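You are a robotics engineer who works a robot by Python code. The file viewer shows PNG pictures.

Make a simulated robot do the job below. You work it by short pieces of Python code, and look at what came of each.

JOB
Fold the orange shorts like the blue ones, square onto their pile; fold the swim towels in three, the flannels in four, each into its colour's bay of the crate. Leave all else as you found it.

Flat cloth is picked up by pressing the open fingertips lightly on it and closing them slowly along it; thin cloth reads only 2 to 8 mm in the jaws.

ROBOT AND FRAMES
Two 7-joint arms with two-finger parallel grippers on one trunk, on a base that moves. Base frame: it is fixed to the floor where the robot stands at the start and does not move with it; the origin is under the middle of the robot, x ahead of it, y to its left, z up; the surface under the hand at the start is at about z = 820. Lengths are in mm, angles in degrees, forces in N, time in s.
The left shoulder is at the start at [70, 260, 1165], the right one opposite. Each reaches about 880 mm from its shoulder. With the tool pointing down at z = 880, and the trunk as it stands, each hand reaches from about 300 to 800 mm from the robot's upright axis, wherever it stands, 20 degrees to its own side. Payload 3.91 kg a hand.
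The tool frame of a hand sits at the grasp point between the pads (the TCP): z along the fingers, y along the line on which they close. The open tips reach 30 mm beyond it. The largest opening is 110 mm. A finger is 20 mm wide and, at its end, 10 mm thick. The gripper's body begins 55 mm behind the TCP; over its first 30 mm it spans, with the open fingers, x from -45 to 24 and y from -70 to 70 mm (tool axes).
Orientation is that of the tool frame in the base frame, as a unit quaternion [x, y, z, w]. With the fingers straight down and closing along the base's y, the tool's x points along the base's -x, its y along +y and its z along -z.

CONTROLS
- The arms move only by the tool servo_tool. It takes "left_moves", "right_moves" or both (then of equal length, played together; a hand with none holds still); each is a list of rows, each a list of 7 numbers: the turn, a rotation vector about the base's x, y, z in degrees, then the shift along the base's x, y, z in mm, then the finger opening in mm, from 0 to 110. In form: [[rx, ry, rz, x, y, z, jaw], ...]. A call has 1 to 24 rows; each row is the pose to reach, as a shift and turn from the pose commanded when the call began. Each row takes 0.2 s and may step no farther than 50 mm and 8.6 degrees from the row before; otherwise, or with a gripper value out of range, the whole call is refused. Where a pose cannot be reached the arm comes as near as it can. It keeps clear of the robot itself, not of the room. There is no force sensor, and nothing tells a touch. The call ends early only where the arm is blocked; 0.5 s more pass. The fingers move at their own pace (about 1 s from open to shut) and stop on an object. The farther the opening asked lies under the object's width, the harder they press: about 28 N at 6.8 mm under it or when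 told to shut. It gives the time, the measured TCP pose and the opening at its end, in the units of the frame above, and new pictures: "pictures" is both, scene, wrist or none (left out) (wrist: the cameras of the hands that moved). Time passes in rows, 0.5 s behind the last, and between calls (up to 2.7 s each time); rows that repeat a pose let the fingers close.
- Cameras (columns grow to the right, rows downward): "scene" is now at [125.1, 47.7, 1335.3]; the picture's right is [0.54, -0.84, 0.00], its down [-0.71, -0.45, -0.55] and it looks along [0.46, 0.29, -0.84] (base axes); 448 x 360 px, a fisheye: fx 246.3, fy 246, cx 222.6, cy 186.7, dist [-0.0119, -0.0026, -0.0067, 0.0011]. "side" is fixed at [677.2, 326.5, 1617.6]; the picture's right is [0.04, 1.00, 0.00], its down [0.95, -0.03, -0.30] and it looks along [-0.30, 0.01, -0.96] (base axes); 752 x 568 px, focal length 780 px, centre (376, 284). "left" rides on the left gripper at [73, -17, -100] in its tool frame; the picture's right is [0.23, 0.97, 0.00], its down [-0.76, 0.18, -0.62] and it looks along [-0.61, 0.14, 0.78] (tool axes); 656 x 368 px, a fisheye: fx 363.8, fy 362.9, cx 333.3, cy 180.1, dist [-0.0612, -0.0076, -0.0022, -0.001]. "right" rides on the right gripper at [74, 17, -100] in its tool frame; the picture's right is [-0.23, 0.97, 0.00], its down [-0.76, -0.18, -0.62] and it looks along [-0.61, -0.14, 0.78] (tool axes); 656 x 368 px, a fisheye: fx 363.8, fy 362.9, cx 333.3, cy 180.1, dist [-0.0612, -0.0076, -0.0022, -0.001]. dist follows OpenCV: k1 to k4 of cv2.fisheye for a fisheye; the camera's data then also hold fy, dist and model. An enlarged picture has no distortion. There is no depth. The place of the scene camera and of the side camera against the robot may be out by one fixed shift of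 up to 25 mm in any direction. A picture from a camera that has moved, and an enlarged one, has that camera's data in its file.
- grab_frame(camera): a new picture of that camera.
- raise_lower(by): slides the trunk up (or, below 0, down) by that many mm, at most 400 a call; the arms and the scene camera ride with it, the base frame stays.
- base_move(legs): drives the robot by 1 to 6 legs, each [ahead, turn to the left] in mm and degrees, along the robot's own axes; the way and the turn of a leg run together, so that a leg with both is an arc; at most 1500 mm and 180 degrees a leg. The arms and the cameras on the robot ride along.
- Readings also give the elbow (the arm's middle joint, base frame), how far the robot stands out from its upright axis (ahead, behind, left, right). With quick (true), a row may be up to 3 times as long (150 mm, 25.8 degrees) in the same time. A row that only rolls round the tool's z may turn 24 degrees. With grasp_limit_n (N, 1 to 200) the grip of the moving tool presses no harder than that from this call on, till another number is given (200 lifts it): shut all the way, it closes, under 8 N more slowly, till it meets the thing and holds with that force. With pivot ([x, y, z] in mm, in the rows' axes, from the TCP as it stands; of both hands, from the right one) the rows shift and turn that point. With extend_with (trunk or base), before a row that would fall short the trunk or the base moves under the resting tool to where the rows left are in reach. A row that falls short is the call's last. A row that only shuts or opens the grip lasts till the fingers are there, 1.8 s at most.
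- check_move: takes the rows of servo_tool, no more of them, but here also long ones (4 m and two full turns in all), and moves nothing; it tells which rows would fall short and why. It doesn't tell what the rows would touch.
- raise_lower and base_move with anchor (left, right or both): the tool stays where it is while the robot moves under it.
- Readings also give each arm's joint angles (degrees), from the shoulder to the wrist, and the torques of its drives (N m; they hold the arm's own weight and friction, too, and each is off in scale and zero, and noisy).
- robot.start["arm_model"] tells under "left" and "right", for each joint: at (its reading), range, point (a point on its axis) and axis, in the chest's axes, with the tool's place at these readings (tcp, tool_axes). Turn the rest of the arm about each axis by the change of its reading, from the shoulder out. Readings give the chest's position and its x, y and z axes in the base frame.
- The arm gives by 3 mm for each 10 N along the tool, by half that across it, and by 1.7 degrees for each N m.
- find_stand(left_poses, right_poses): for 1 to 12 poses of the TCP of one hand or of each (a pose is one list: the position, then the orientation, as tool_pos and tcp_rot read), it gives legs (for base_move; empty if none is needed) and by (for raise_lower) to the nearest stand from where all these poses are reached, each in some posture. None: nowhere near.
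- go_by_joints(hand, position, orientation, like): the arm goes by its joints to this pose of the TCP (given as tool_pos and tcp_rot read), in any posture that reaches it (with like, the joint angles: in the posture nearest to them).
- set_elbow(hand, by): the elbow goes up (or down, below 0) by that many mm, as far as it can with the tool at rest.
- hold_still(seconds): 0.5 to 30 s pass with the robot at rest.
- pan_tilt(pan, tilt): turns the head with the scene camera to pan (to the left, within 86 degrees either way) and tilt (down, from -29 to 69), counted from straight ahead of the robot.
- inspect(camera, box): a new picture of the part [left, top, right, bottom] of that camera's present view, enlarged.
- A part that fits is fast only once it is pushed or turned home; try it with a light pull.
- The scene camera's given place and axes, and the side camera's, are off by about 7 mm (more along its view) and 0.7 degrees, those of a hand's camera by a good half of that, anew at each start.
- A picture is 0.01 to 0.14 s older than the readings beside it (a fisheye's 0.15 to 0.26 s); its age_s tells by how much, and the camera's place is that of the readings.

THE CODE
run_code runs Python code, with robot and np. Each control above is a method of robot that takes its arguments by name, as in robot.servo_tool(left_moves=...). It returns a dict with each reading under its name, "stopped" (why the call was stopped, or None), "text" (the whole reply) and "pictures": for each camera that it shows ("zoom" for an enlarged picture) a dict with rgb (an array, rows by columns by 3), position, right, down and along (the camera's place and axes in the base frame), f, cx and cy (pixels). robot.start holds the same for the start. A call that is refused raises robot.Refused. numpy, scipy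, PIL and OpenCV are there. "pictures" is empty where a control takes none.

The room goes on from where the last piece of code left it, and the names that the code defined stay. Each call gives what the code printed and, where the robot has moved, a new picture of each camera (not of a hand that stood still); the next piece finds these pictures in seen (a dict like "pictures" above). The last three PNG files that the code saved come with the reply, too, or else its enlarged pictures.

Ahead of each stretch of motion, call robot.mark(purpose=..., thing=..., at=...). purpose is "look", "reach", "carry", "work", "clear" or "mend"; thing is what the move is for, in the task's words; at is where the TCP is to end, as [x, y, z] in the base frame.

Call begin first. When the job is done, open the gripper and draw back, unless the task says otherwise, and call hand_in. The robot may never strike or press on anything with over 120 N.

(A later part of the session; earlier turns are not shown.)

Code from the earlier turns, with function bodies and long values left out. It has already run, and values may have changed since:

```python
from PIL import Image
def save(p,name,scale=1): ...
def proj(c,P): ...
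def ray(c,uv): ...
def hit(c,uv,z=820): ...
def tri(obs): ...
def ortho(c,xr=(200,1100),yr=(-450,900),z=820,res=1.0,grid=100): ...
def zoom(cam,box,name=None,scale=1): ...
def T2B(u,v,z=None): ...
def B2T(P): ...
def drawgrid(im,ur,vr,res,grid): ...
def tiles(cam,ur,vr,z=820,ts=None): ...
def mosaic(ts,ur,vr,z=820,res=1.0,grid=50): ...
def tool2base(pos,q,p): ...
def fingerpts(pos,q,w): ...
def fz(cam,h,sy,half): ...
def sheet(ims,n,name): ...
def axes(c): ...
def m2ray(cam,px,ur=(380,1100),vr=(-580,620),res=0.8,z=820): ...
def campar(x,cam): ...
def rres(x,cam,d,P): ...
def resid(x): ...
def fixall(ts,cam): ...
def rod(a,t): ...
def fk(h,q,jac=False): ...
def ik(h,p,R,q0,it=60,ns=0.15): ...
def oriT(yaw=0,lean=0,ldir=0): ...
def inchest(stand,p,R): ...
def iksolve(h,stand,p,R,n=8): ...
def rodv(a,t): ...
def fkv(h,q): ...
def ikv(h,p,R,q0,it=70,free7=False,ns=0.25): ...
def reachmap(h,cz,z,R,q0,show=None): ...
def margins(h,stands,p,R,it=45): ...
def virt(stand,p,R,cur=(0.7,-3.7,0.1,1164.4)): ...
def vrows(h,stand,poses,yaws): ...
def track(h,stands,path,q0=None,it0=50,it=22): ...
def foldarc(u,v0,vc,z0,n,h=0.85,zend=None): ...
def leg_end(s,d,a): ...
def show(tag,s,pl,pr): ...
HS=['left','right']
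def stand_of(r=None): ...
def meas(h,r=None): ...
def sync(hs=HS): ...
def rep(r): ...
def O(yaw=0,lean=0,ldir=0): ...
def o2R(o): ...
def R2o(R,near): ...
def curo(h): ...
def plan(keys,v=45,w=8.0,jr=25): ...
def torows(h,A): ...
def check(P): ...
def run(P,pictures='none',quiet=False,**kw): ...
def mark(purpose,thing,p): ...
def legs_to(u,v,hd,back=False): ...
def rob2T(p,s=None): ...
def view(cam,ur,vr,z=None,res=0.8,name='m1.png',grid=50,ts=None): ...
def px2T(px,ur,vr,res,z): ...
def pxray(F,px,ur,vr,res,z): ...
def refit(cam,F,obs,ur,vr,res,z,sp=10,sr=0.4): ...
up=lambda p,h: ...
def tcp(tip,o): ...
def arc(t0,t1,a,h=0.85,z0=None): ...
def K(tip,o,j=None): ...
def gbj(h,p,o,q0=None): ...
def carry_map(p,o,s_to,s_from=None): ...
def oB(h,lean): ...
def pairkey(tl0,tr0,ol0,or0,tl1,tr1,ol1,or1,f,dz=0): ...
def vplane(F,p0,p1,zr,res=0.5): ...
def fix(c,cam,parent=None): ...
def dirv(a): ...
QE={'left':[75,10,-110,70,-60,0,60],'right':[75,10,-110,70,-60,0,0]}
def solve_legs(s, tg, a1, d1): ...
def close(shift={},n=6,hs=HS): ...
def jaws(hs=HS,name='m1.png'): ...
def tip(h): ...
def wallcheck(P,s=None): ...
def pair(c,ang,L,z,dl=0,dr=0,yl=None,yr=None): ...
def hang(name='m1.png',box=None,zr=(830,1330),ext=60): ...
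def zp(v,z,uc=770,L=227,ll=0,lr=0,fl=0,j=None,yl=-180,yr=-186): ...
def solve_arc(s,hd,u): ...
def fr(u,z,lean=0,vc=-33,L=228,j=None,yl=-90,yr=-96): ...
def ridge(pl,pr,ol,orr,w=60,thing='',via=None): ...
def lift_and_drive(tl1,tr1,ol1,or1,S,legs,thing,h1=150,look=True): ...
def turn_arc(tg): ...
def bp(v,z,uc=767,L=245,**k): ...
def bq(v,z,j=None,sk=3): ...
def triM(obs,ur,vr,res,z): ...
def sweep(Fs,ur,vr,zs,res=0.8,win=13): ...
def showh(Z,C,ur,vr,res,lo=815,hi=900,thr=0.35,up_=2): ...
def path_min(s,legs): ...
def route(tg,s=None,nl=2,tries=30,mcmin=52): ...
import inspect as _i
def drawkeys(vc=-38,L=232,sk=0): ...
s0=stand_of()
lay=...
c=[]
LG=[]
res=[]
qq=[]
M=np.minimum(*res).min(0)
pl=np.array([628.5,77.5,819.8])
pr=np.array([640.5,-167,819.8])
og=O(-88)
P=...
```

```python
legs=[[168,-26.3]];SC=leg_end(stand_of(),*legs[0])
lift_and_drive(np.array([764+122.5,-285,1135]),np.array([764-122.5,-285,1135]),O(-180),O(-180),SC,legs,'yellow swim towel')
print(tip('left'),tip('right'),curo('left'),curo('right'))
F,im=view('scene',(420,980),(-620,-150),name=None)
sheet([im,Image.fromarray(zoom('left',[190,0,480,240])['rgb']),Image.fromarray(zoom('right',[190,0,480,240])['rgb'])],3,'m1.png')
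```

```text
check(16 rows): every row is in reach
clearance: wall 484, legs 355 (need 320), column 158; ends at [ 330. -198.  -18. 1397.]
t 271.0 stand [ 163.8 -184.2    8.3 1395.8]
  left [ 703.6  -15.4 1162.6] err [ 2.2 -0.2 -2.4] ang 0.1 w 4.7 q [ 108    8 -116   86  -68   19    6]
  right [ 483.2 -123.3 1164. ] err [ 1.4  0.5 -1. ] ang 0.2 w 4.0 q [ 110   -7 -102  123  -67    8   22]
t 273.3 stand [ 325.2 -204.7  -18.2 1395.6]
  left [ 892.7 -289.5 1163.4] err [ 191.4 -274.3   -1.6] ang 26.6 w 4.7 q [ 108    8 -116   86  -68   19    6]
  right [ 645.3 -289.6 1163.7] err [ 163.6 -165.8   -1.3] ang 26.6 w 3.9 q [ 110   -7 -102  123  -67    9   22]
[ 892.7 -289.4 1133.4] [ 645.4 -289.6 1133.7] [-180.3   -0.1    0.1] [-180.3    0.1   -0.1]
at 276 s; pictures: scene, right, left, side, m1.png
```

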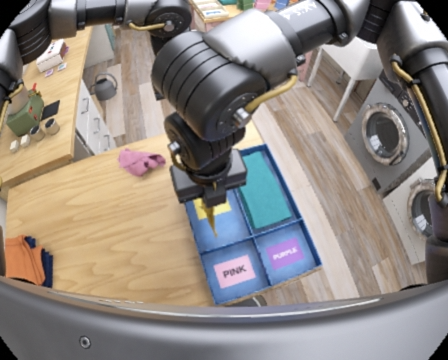

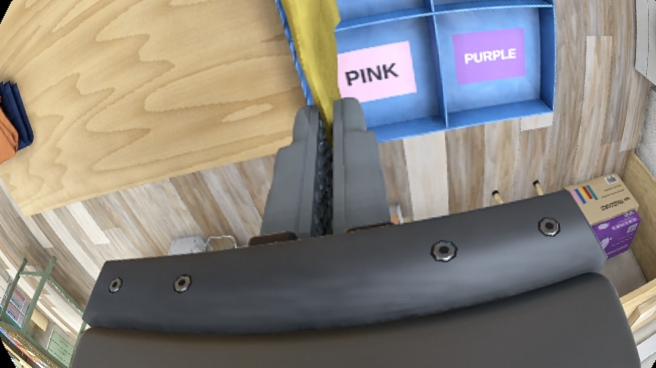

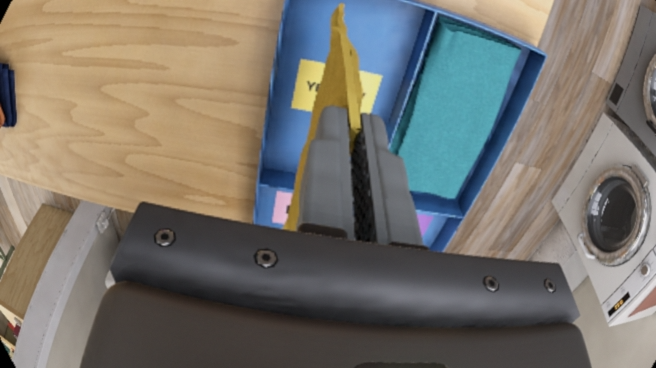

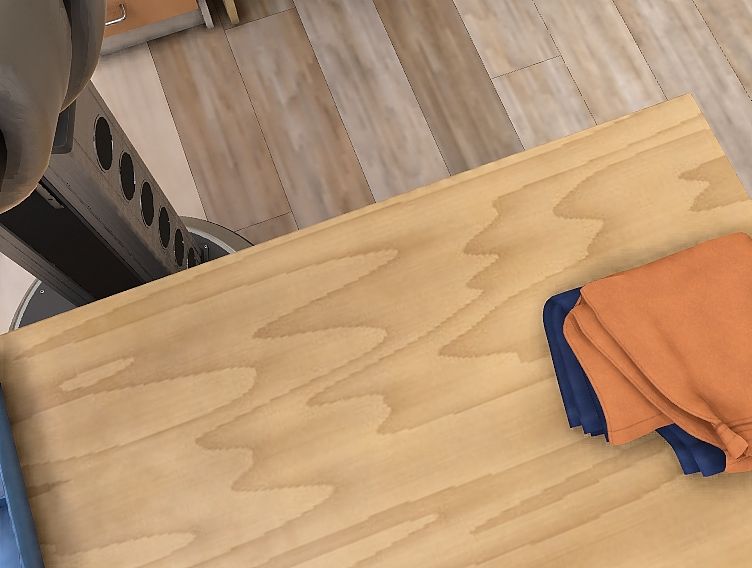

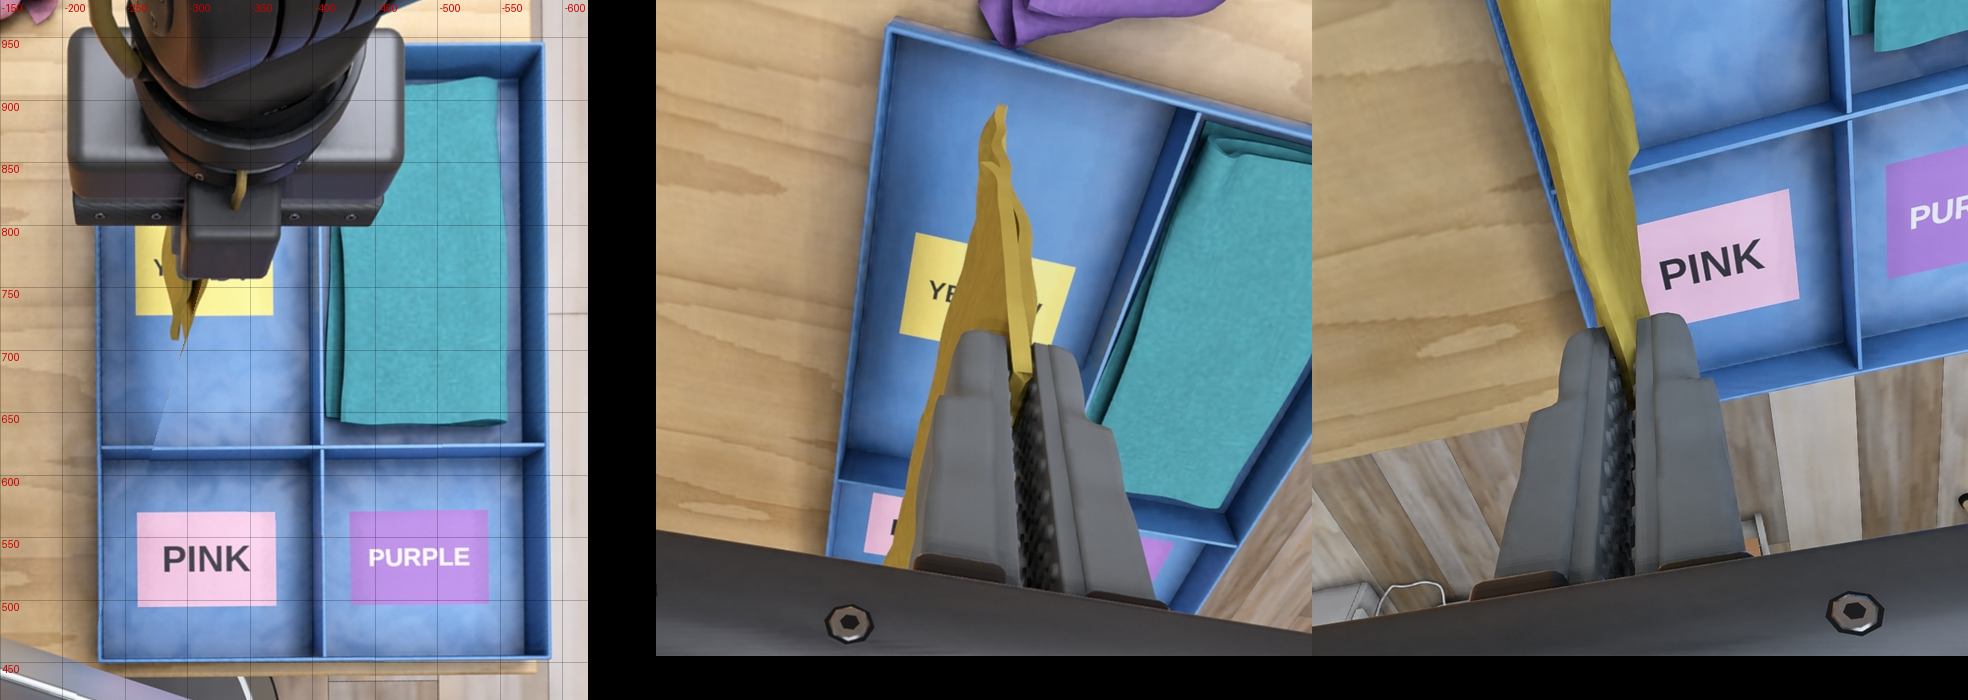

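```python
ks=[dict(bp(-266,1090,uc=764),v=18),dict(bp(-247,1065,uc=764),v=12),dict(bp(-267,1043,uc=764),v=14),dict(bp(-382,931,uc=764),v=22)]
P=plan(ks)
if check(P):
    mark('work','yellow swim towel',P['left'][-1][:3]);run(P)
    F,im=view('scene',(580,980),(-480,-150),name=None,res=0.6)
    sheet([im,Image.fromarray(zoom('left',[130,0,480,280])['rgb']),Image.fromarray(zoom('right',[130,0,480,280])['rgb'])],3,'m1.png')
```

```text
check(15 rows): every row is in reach
t 281.7 stand [ 324.9 -204.6  -18.2 1398.7]
  left [ 884.8 -381.4  961.5] err [-1.7  0.6  0.5] ang 0.5 w 4.7 q [  83  -13 -127   48  -58   16   -4]
  right [ 641.9 -380.8  960.1] err [ 0.4  1.2 -0.9] ang 0.3 w 3.9 q [  86    2 -127  114  -57  -18    0]
at 282 s; pictures: scene, right, left, side, m1.png
```

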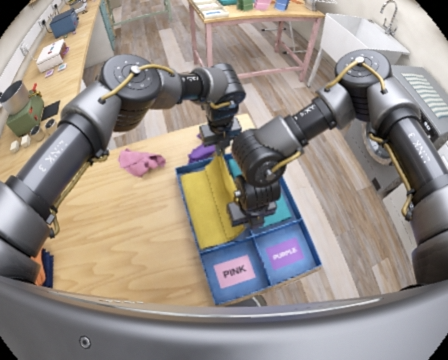

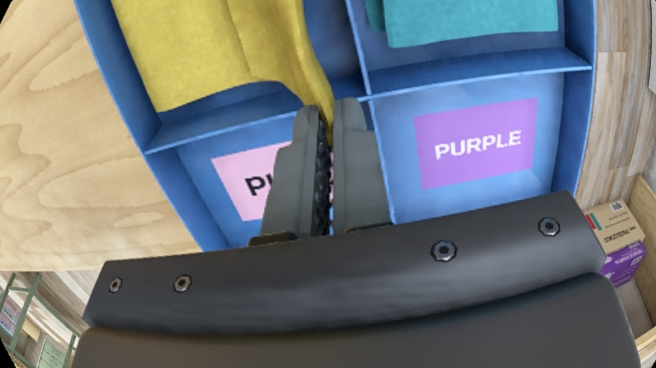

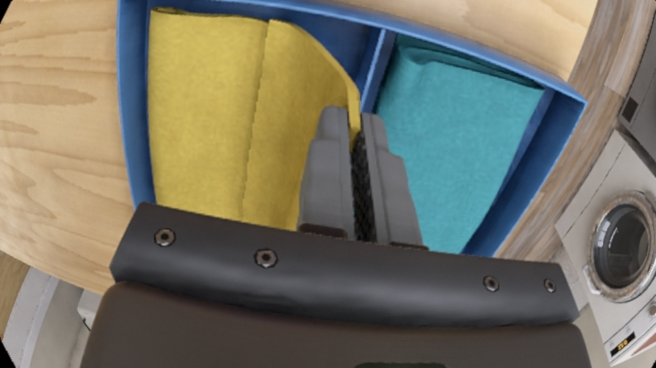

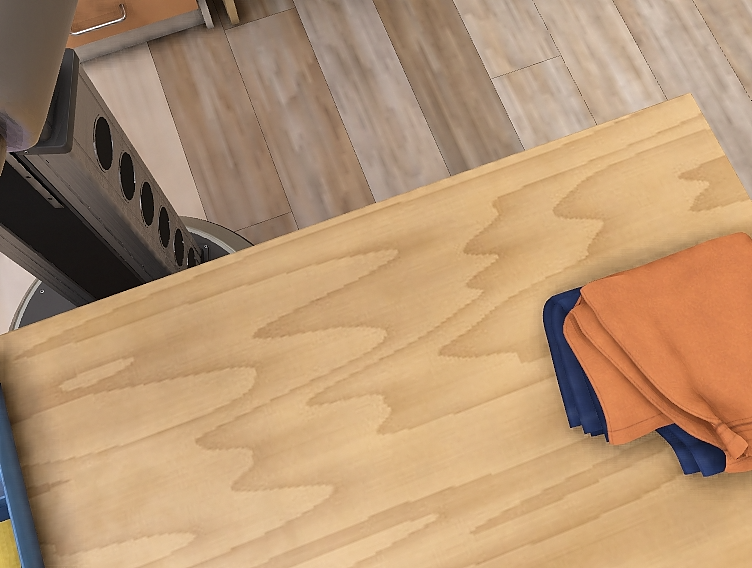

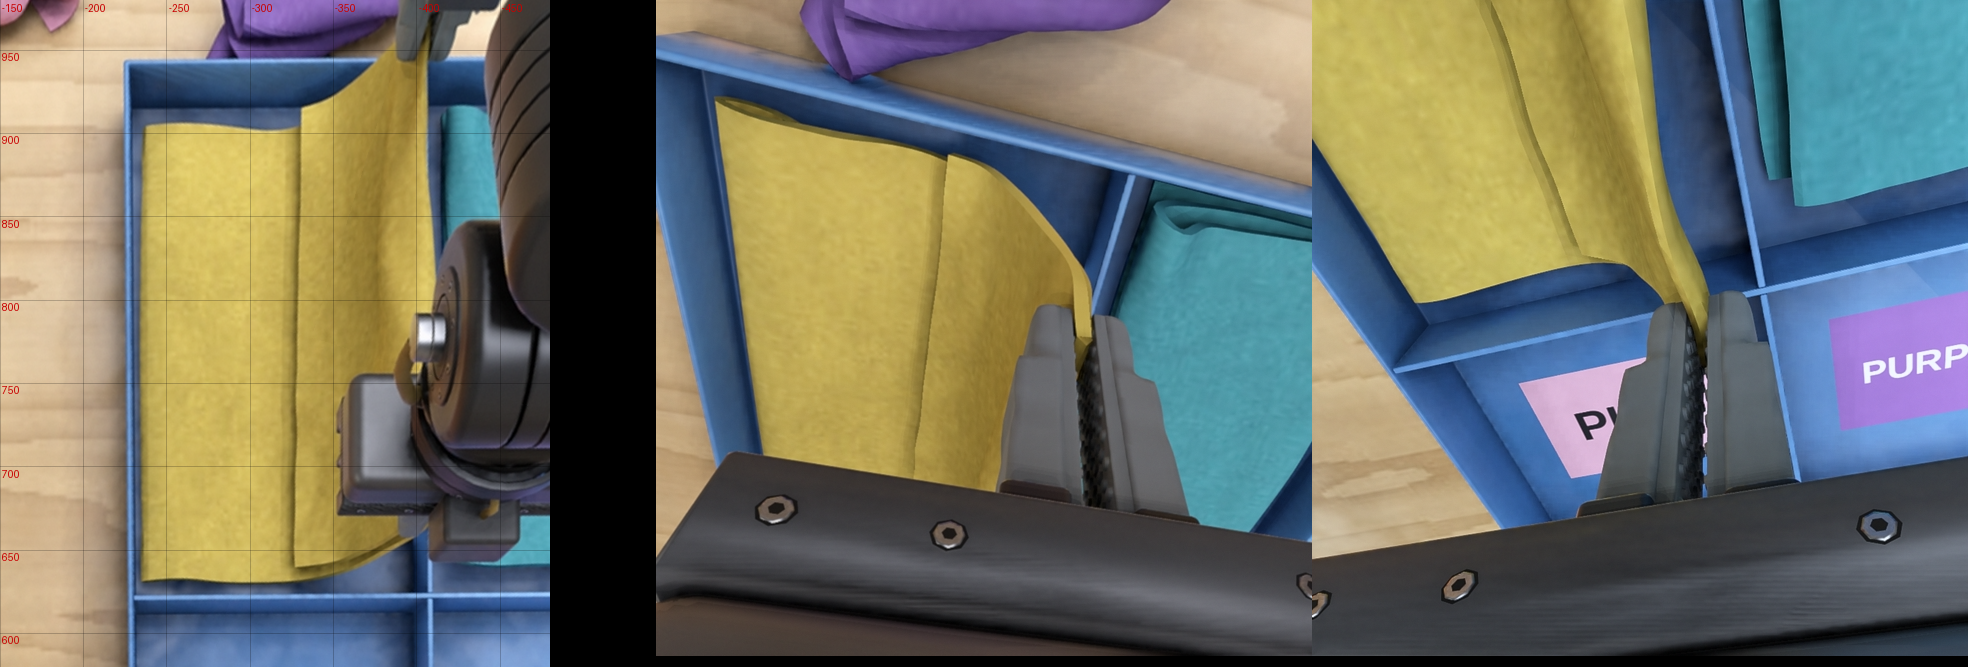

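```python
sheet([Image.fromarray(zoom('left',[130,0,250,90])['rgb']),Image.fromarray(zoom('right',[110,50,230,150])['rgb']),Image.fromarray(zoom('scene',[185,215,235,260])['rgb'])],3,'m1.png')
F2,im2=view('left',(780,960),(-420,-200),z=825,name=None,res=0.35,grid=20)
F3,im3=view('right',(590,770),(-420,-200),z=825,name=None,res=0.35,grid=20)
sheet([im2,im3],2,'m2.png')
```

```text
at 282 s; pictures: m1.png, m2.png
```

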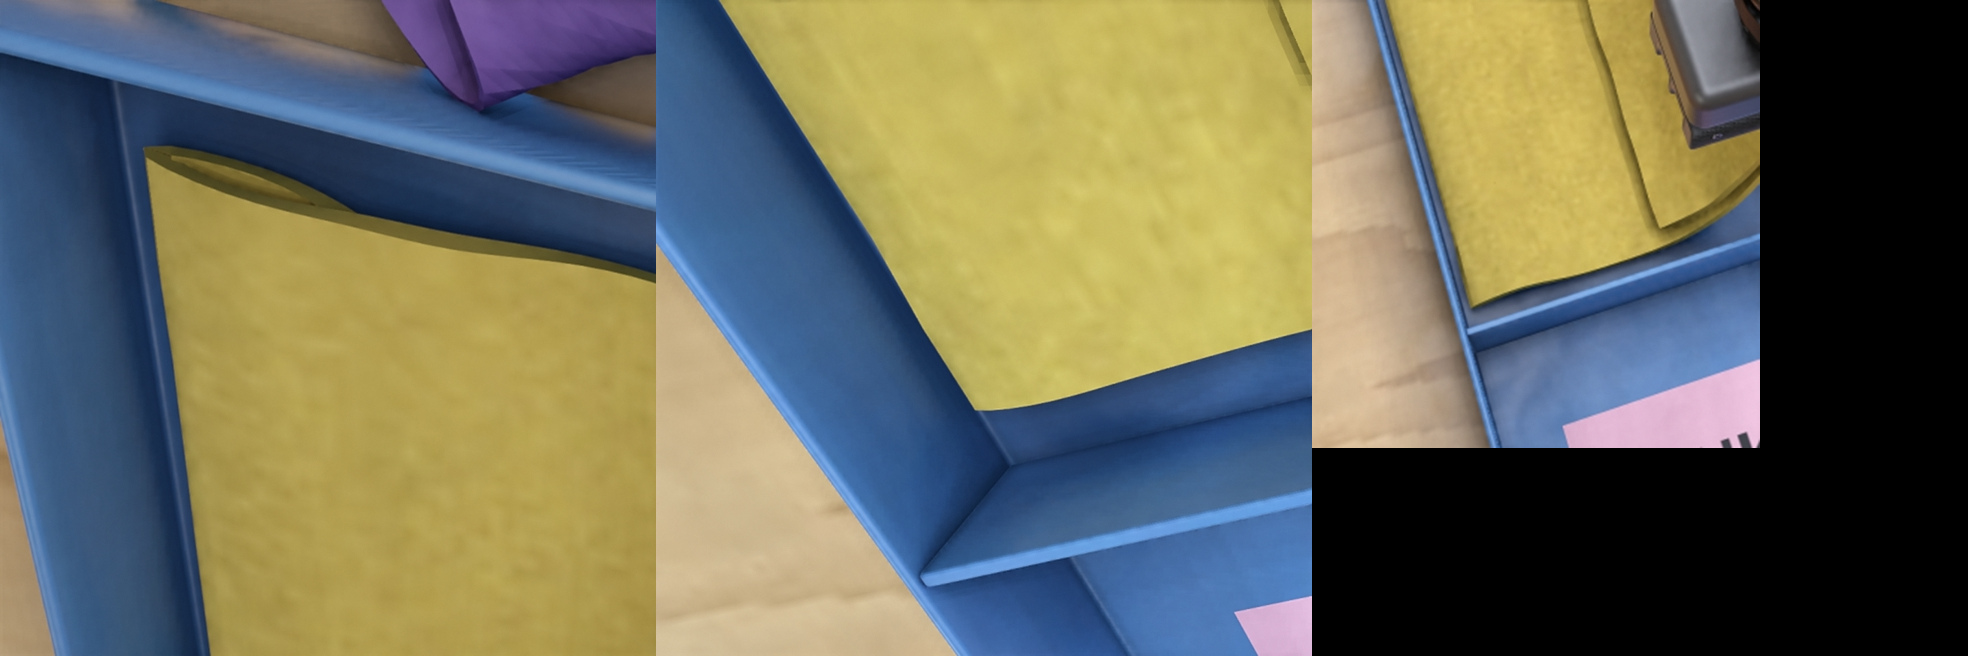

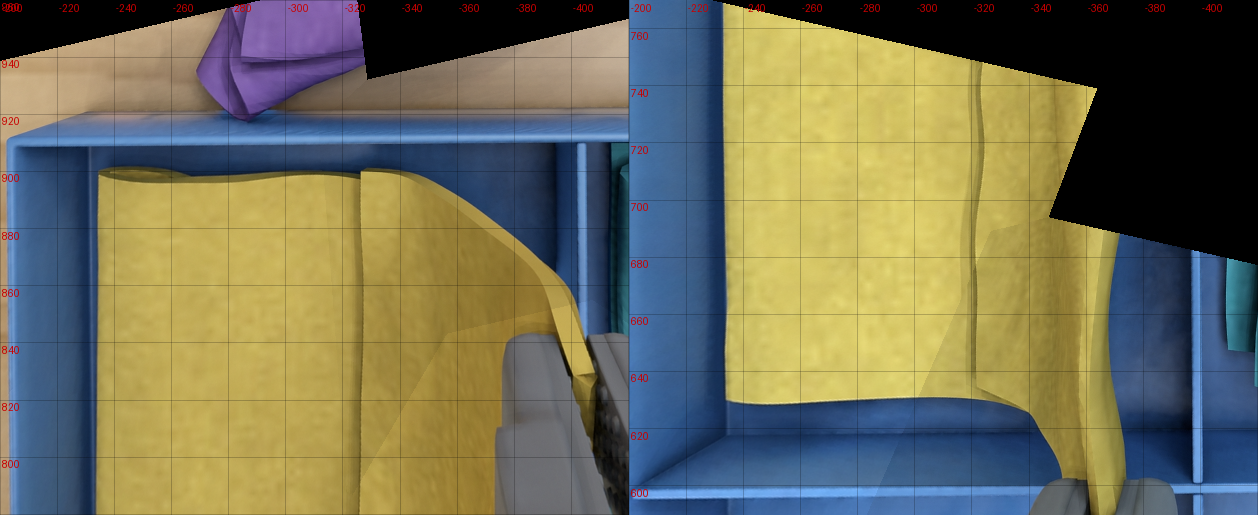

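```python
ks=[dict(bp(-310,1003,uc=765),v=28),dict(bp(-262,1060,uc=765),v=20),dict(bp(-243,1092,uc=765),v=12)]
P=plan(ks)
if check(P):
    mark('mend','yellow swim towel',P['left'][-1][:3]);run(P)
    sheet([Image.fromarray(zoom('left',[250,0,420,170])['rgb']),Image.fromarray(zoom('right',[200,0,400,200])['rgb']),Image.fromarray(zoom('scene',[150,150,260,260])['rgb'])],3,'m1.png')
```

```text
check(11 rows): every row is in reach
t 284.4 stand [ 324.9 -204.6  -18.2 1396.8]
  left [ 885.3 -241.5 1123.2] err [-2.2  1.5  1.2] ang 0.4 w 4.7 q [ 102   16 -112   93  -70   10    5]
  right [ 642.1 -241.6 1122.3] err [-0.4  1.4  0.3] ang 0.3 w 3.9 q [ 105  -16 -105  116  -67    4   23]
at 285 s; pictures: scene, right, left, side, m1.png
```

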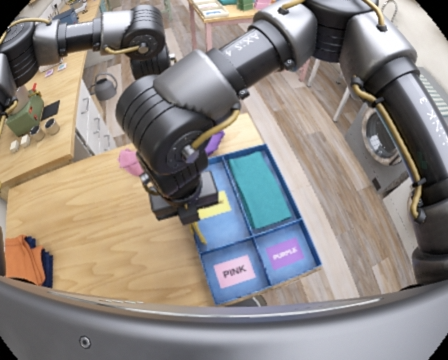

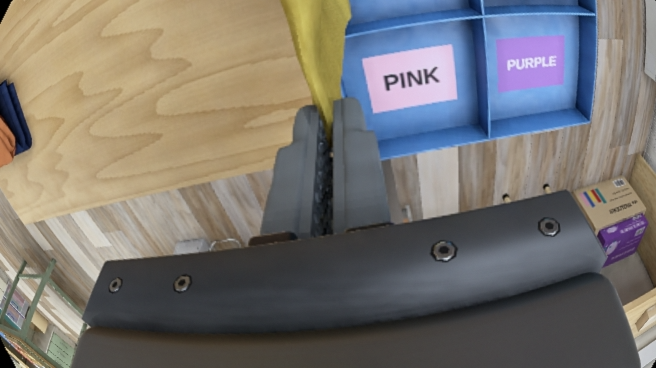

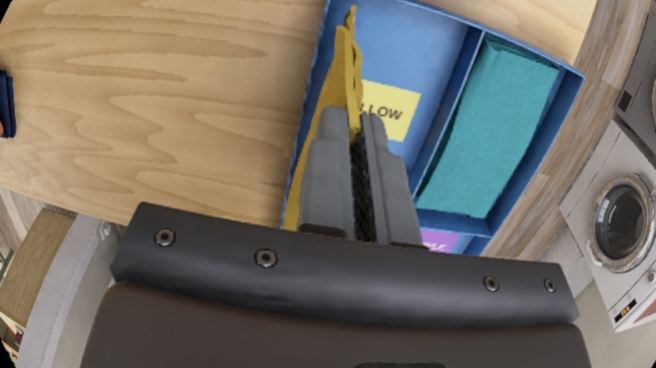

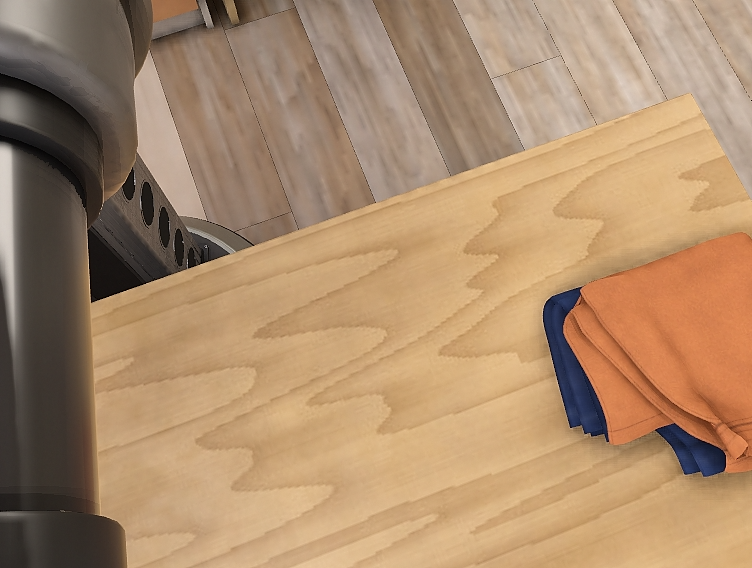

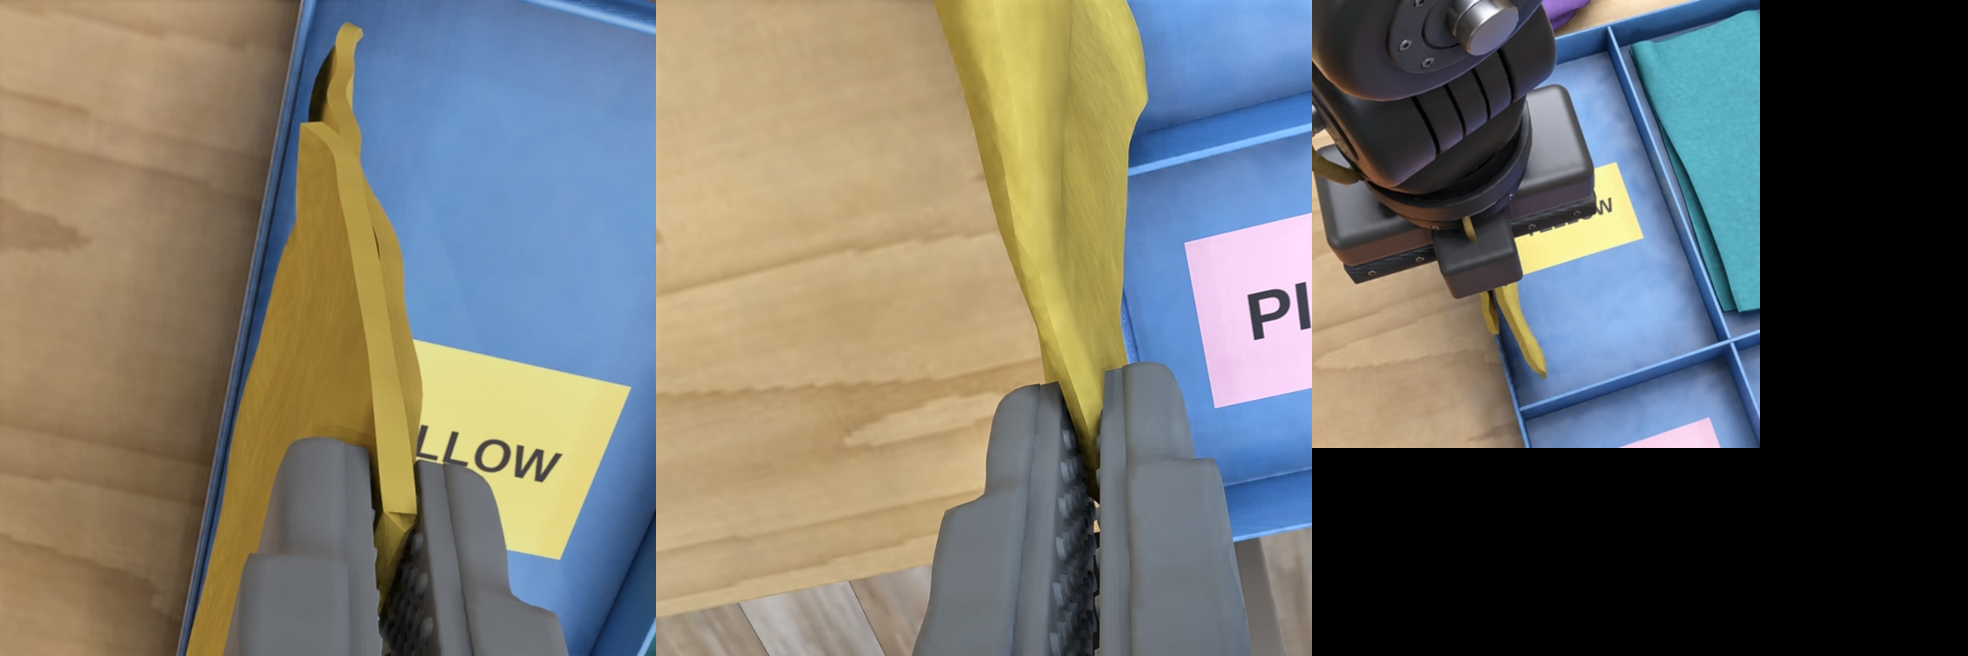

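```python
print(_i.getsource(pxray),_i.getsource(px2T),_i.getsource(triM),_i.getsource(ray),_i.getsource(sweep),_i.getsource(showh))
def onplane(cam,px,ax,val):
    c=fix(robot.grab_frame(camera=cam)['pictures'][cam],cam);d=ray(c,*px) if ray.__code__.co_argcount==3 else ray(c,px)
    if isinstance(d,tuple): d=d[1]
    p=np.array(c['position']);a=np.array(B2T(p));b=np.array(B2T(p+100*np.asarray(d)))-a
    return a+b*(val-a[ax])/b[ax]
print(onplane('scene',(207.2,242.6),0,631),onplane('left',(342,6.5),0,898))
```

```text
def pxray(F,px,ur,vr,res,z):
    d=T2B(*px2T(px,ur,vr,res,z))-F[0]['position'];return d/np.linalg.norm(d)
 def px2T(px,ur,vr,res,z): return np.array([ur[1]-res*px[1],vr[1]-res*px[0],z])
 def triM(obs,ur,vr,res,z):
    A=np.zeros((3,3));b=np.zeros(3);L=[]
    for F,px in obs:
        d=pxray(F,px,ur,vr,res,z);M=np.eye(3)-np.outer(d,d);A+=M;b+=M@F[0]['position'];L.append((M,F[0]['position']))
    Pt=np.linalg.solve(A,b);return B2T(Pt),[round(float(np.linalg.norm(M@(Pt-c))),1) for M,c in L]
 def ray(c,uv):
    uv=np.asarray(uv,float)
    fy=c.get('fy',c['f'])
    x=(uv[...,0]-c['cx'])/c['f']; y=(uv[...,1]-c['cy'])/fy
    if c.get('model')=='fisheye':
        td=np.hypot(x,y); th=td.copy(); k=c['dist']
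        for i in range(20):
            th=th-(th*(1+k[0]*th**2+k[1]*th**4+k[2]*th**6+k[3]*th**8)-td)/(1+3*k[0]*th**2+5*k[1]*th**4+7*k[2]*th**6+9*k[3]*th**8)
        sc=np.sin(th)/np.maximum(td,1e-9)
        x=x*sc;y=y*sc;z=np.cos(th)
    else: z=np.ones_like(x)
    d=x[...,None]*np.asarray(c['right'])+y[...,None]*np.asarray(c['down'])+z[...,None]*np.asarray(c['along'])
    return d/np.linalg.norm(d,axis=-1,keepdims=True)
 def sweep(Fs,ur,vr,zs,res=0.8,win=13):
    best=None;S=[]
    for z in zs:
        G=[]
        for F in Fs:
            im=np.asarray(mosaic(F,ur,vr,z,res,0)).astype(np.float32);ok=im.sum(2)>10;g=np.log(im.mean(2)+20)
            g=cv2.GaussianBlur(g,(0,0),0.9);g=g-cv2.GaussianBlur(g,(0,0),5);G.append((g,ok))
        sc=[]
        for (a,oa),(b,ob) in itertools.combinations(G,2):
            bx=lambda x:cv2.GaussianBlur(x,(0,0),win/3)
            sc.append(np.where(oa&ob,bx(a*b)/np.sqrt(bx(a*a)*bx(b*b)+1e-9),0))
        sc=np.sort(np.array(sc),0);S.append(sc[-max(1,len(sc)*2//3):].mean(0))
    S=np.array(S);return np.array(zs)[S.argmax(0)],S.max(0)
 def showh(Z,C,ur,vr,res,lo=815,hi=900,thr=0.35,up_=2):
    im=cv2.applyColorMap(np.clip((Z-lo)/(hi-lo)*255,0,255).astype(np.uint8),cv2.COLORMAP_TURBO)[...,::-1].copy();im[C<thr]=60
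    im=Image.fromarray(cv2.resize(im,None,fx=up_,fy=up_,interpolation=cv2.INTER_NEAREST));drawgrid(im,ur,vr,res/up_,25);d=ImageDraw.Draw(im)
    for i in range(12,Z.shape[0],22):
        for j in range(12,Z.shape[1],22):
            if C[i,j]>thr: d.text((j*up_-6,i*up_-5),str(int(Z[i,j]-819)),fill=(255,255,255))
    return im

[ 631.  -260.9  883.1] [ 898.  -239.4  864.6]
at 287 s; pictures: none, as the robot has not moved
```

```python
ks=[dict(bp(-242,1080,uc=766),v=10),dict(bp(-251,1067,uc=766),v=12),dict(bp(-282,1048,uc=766),v=16),dict(bp(-316,1019,uc=766),v=22),dict(bp(-386,937,uc=766),v=22)]
P=plan(ks)
if check(P):
    mark('work','yellow swim towel',P['left'][-1][:3]);run(P)
    F,im=view('scene',(580,980),(-480,-150),name=None,res=0.6)
    sheet([im,Image.fromarray(zoom('left',[130,0,400,200])['rgb']),Image.fromarray(zoom('right',[110,0,380,200])['rgb'])],3,'m1.png')
```

```text
check(12 rows): every row is in reach
t 289.8 stand [ 324.9 -204.6  -18.2 1395.2]
  left [ 886.4 -385.5  968.3] err [-2.1  0.5  1.3] ang 0.4 w 4.7 q [  83  -13 -124   46  -61   16   -6]
  right [ 642.6 -386.1  967.1] err [-0.9 -0.1  0.1] ang 0.3 w 3.9 q [  88    3 -126  116  -57  -17    1]
at 290 s; pictures: scene, right, left, side, m1.png
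```

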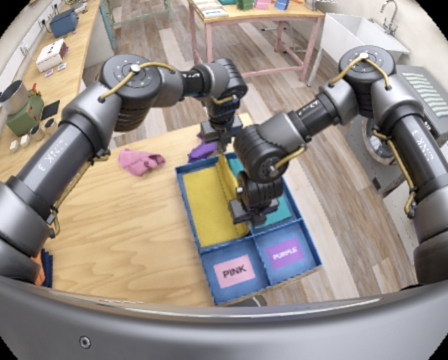

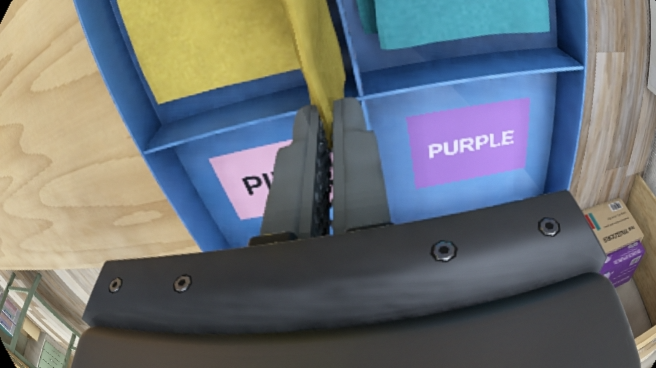

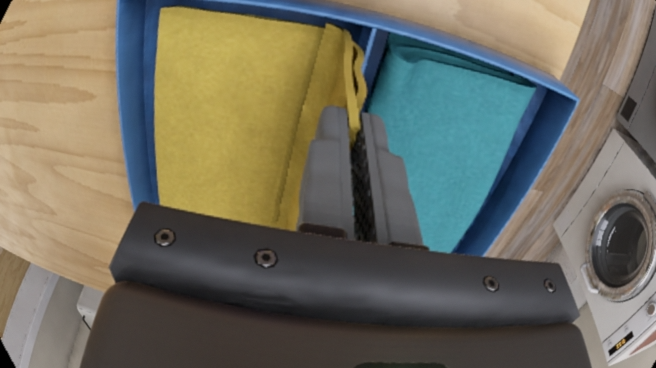

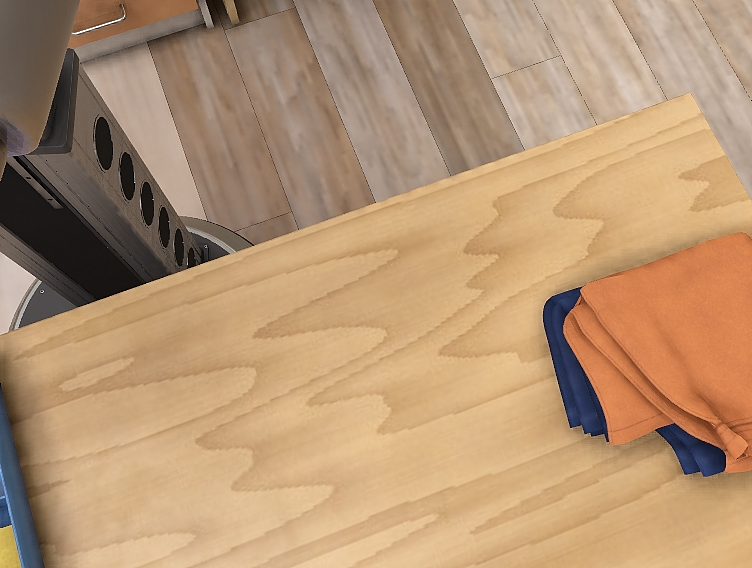

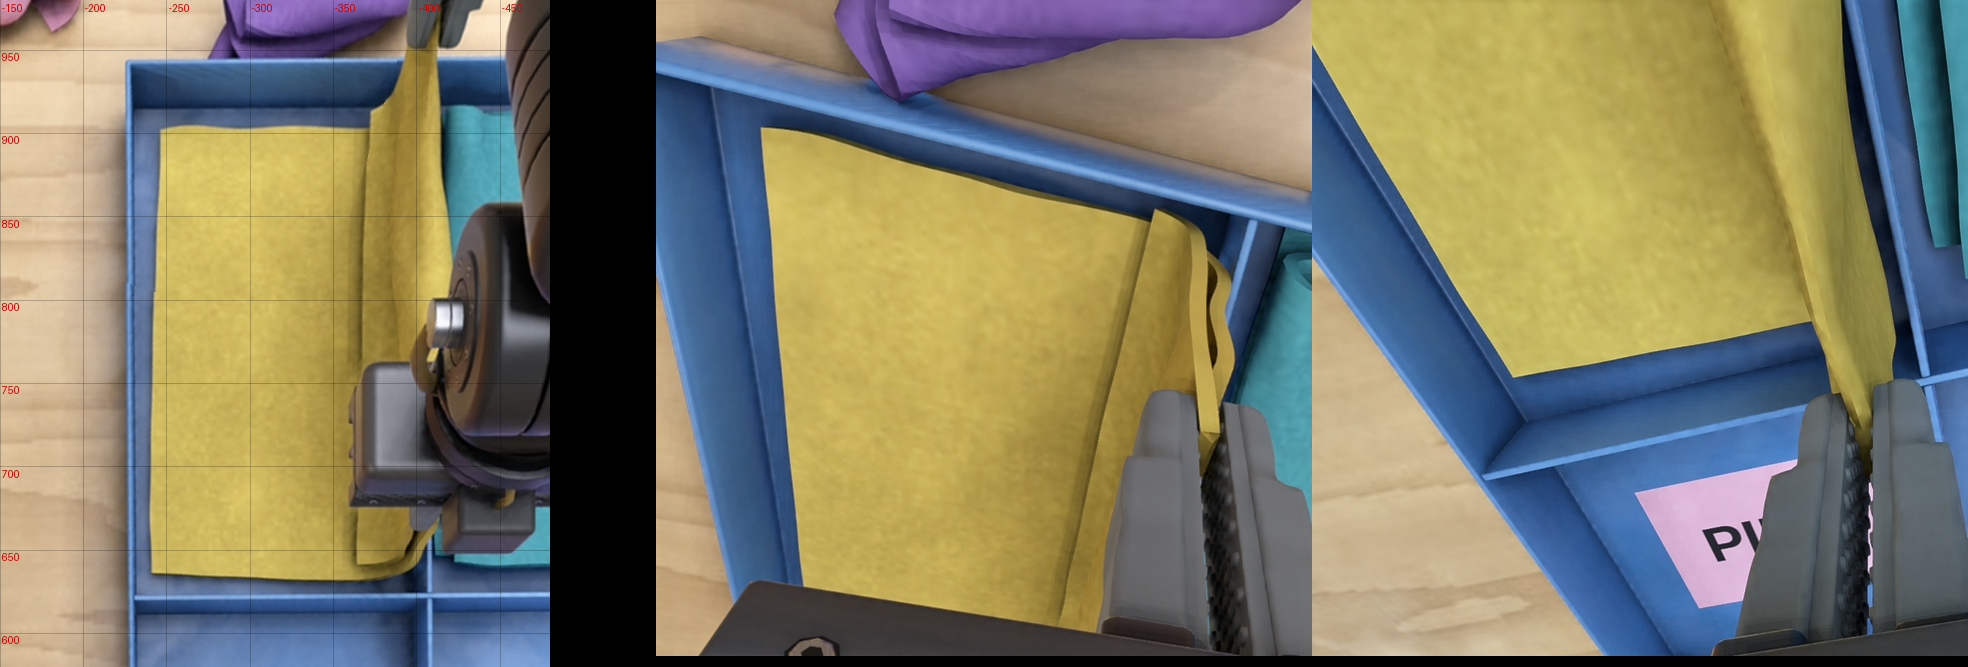

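```python
def bq2(v,z,j=None,sk=2.5,uc=766.5):
    k=bp(v,z,uc=uc,j=j);k['left'][0][1]-=sk;k['right'][0][1]+=sk;return k
ks=[dict(bq2(-358,933),v=14),dict(bq2(-338,917),v=16),dict(bq2(-308,884),v=20),dict(bq2(-271,840),v=14)]
P=plan(ks)
if check(P):
    mark('work','yellow swim towel',P['left'][-1][:3]);run(P)
    F,im=view('scene',(580,980),(-480,-150),name=None,res=0.6)
    sheet([im,Image.fromarray(zoom('left',[200,0,560,260])['rgb']),Image.fromarray(zoom('right',[200,0,560,260])['rgb'])],3,'m1.png')
```

```text
check(11 rows): every row is in reach
t 292.9 stand [ 324.9 -204.6  -18.2 1396.1]
  left [ 886.8 -273.   870.3] err [-2.2  0.5  0.3] ang 0.3 w 4.8 q [  75    2 -125   59  -52    3   -9]
  right [ 643.4 -266.7  871.3] err [-0.6  1.8  1.3] ang 0.3 w 3.9 q [  67  -11 -120   89  -65  -23   -6]
at 293 s; pictures: scene, right, left, side, m1.png
```

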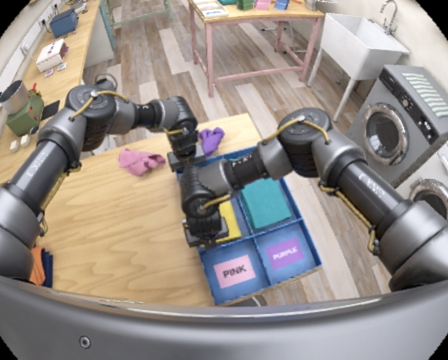

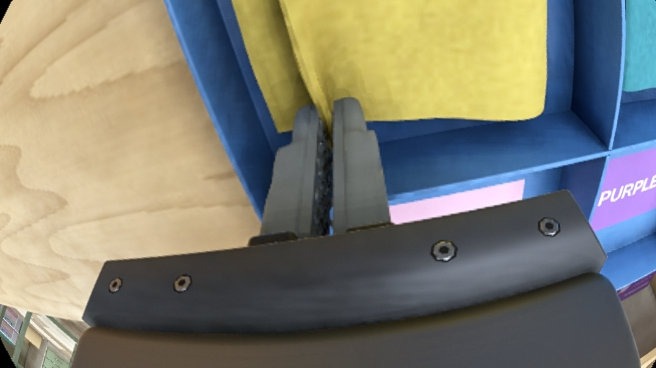

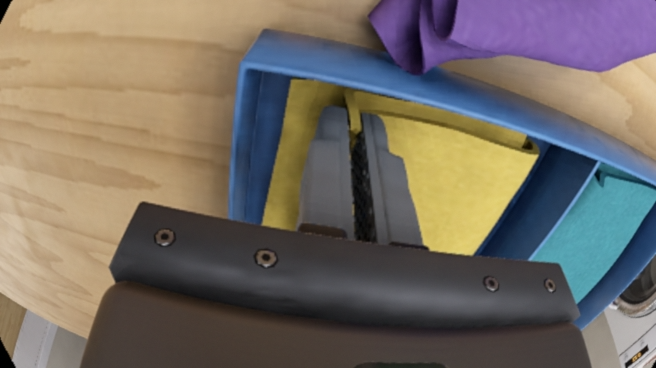

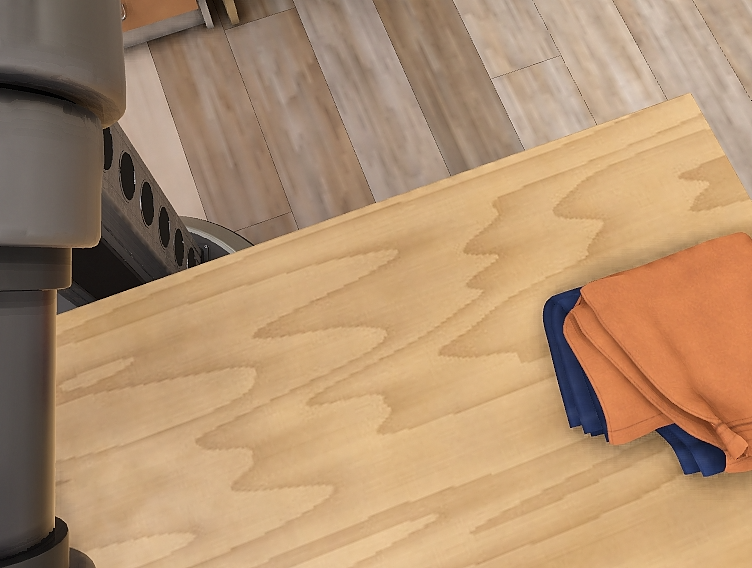

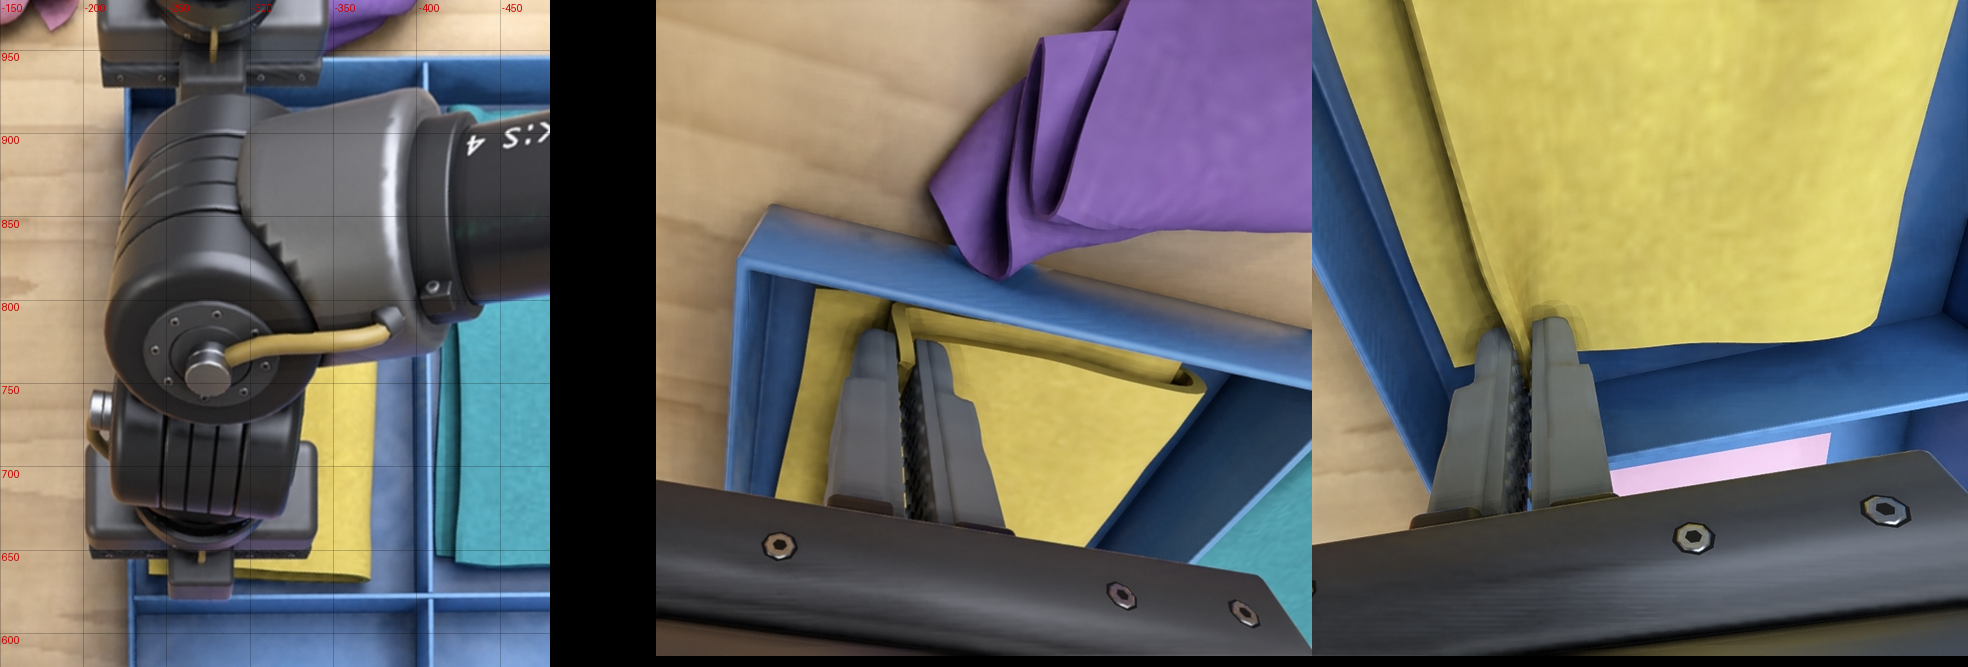

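```python
ks=[dict(bq2(-267,840,j=16),n=3),dict(bq2(-258,844,j=16),v=8),dict(bq2(-258,885,j=16),v=20),dict(bq2(-250,1000,j=36),v=40)]
P=plan(ks)
if check(P):
    mark('clear','yellow swim towel',P['left'][-1][:3]);run(P)
    FL,im2=view('left',(600,1120),(-560,30),z=828,name=None,res=0.7)
    FS,im=view('scene',(600,1120),(-560,30),z=828,name=None,res=0.7)
    sheet([im,im2],2,'m1.png')
    FR,im3=view('right',(580,900),(-480,-150),z=830,name='m2.png',res=0.6)
```

```text
check(10 rows): every row is in reach
t 296.2 stand [ 324.9 -204.6  -18.2 1395.9]
  left [ 887.6 -253.2 1029.4] err [-1.4 -0.7 -0.6] ang 0.3 w 36.3 q [  93   12 -118   86  -63    5    2]
  right [ 644.8 -246.  1029.6] err [ 0.8  1.5 -0.4] ang 0.3 w 35.6 q [  88  -15 -110  109  -72   -8   15]
at 296 s; pictures: scene, right, left, side, m1.png, m2.png
```

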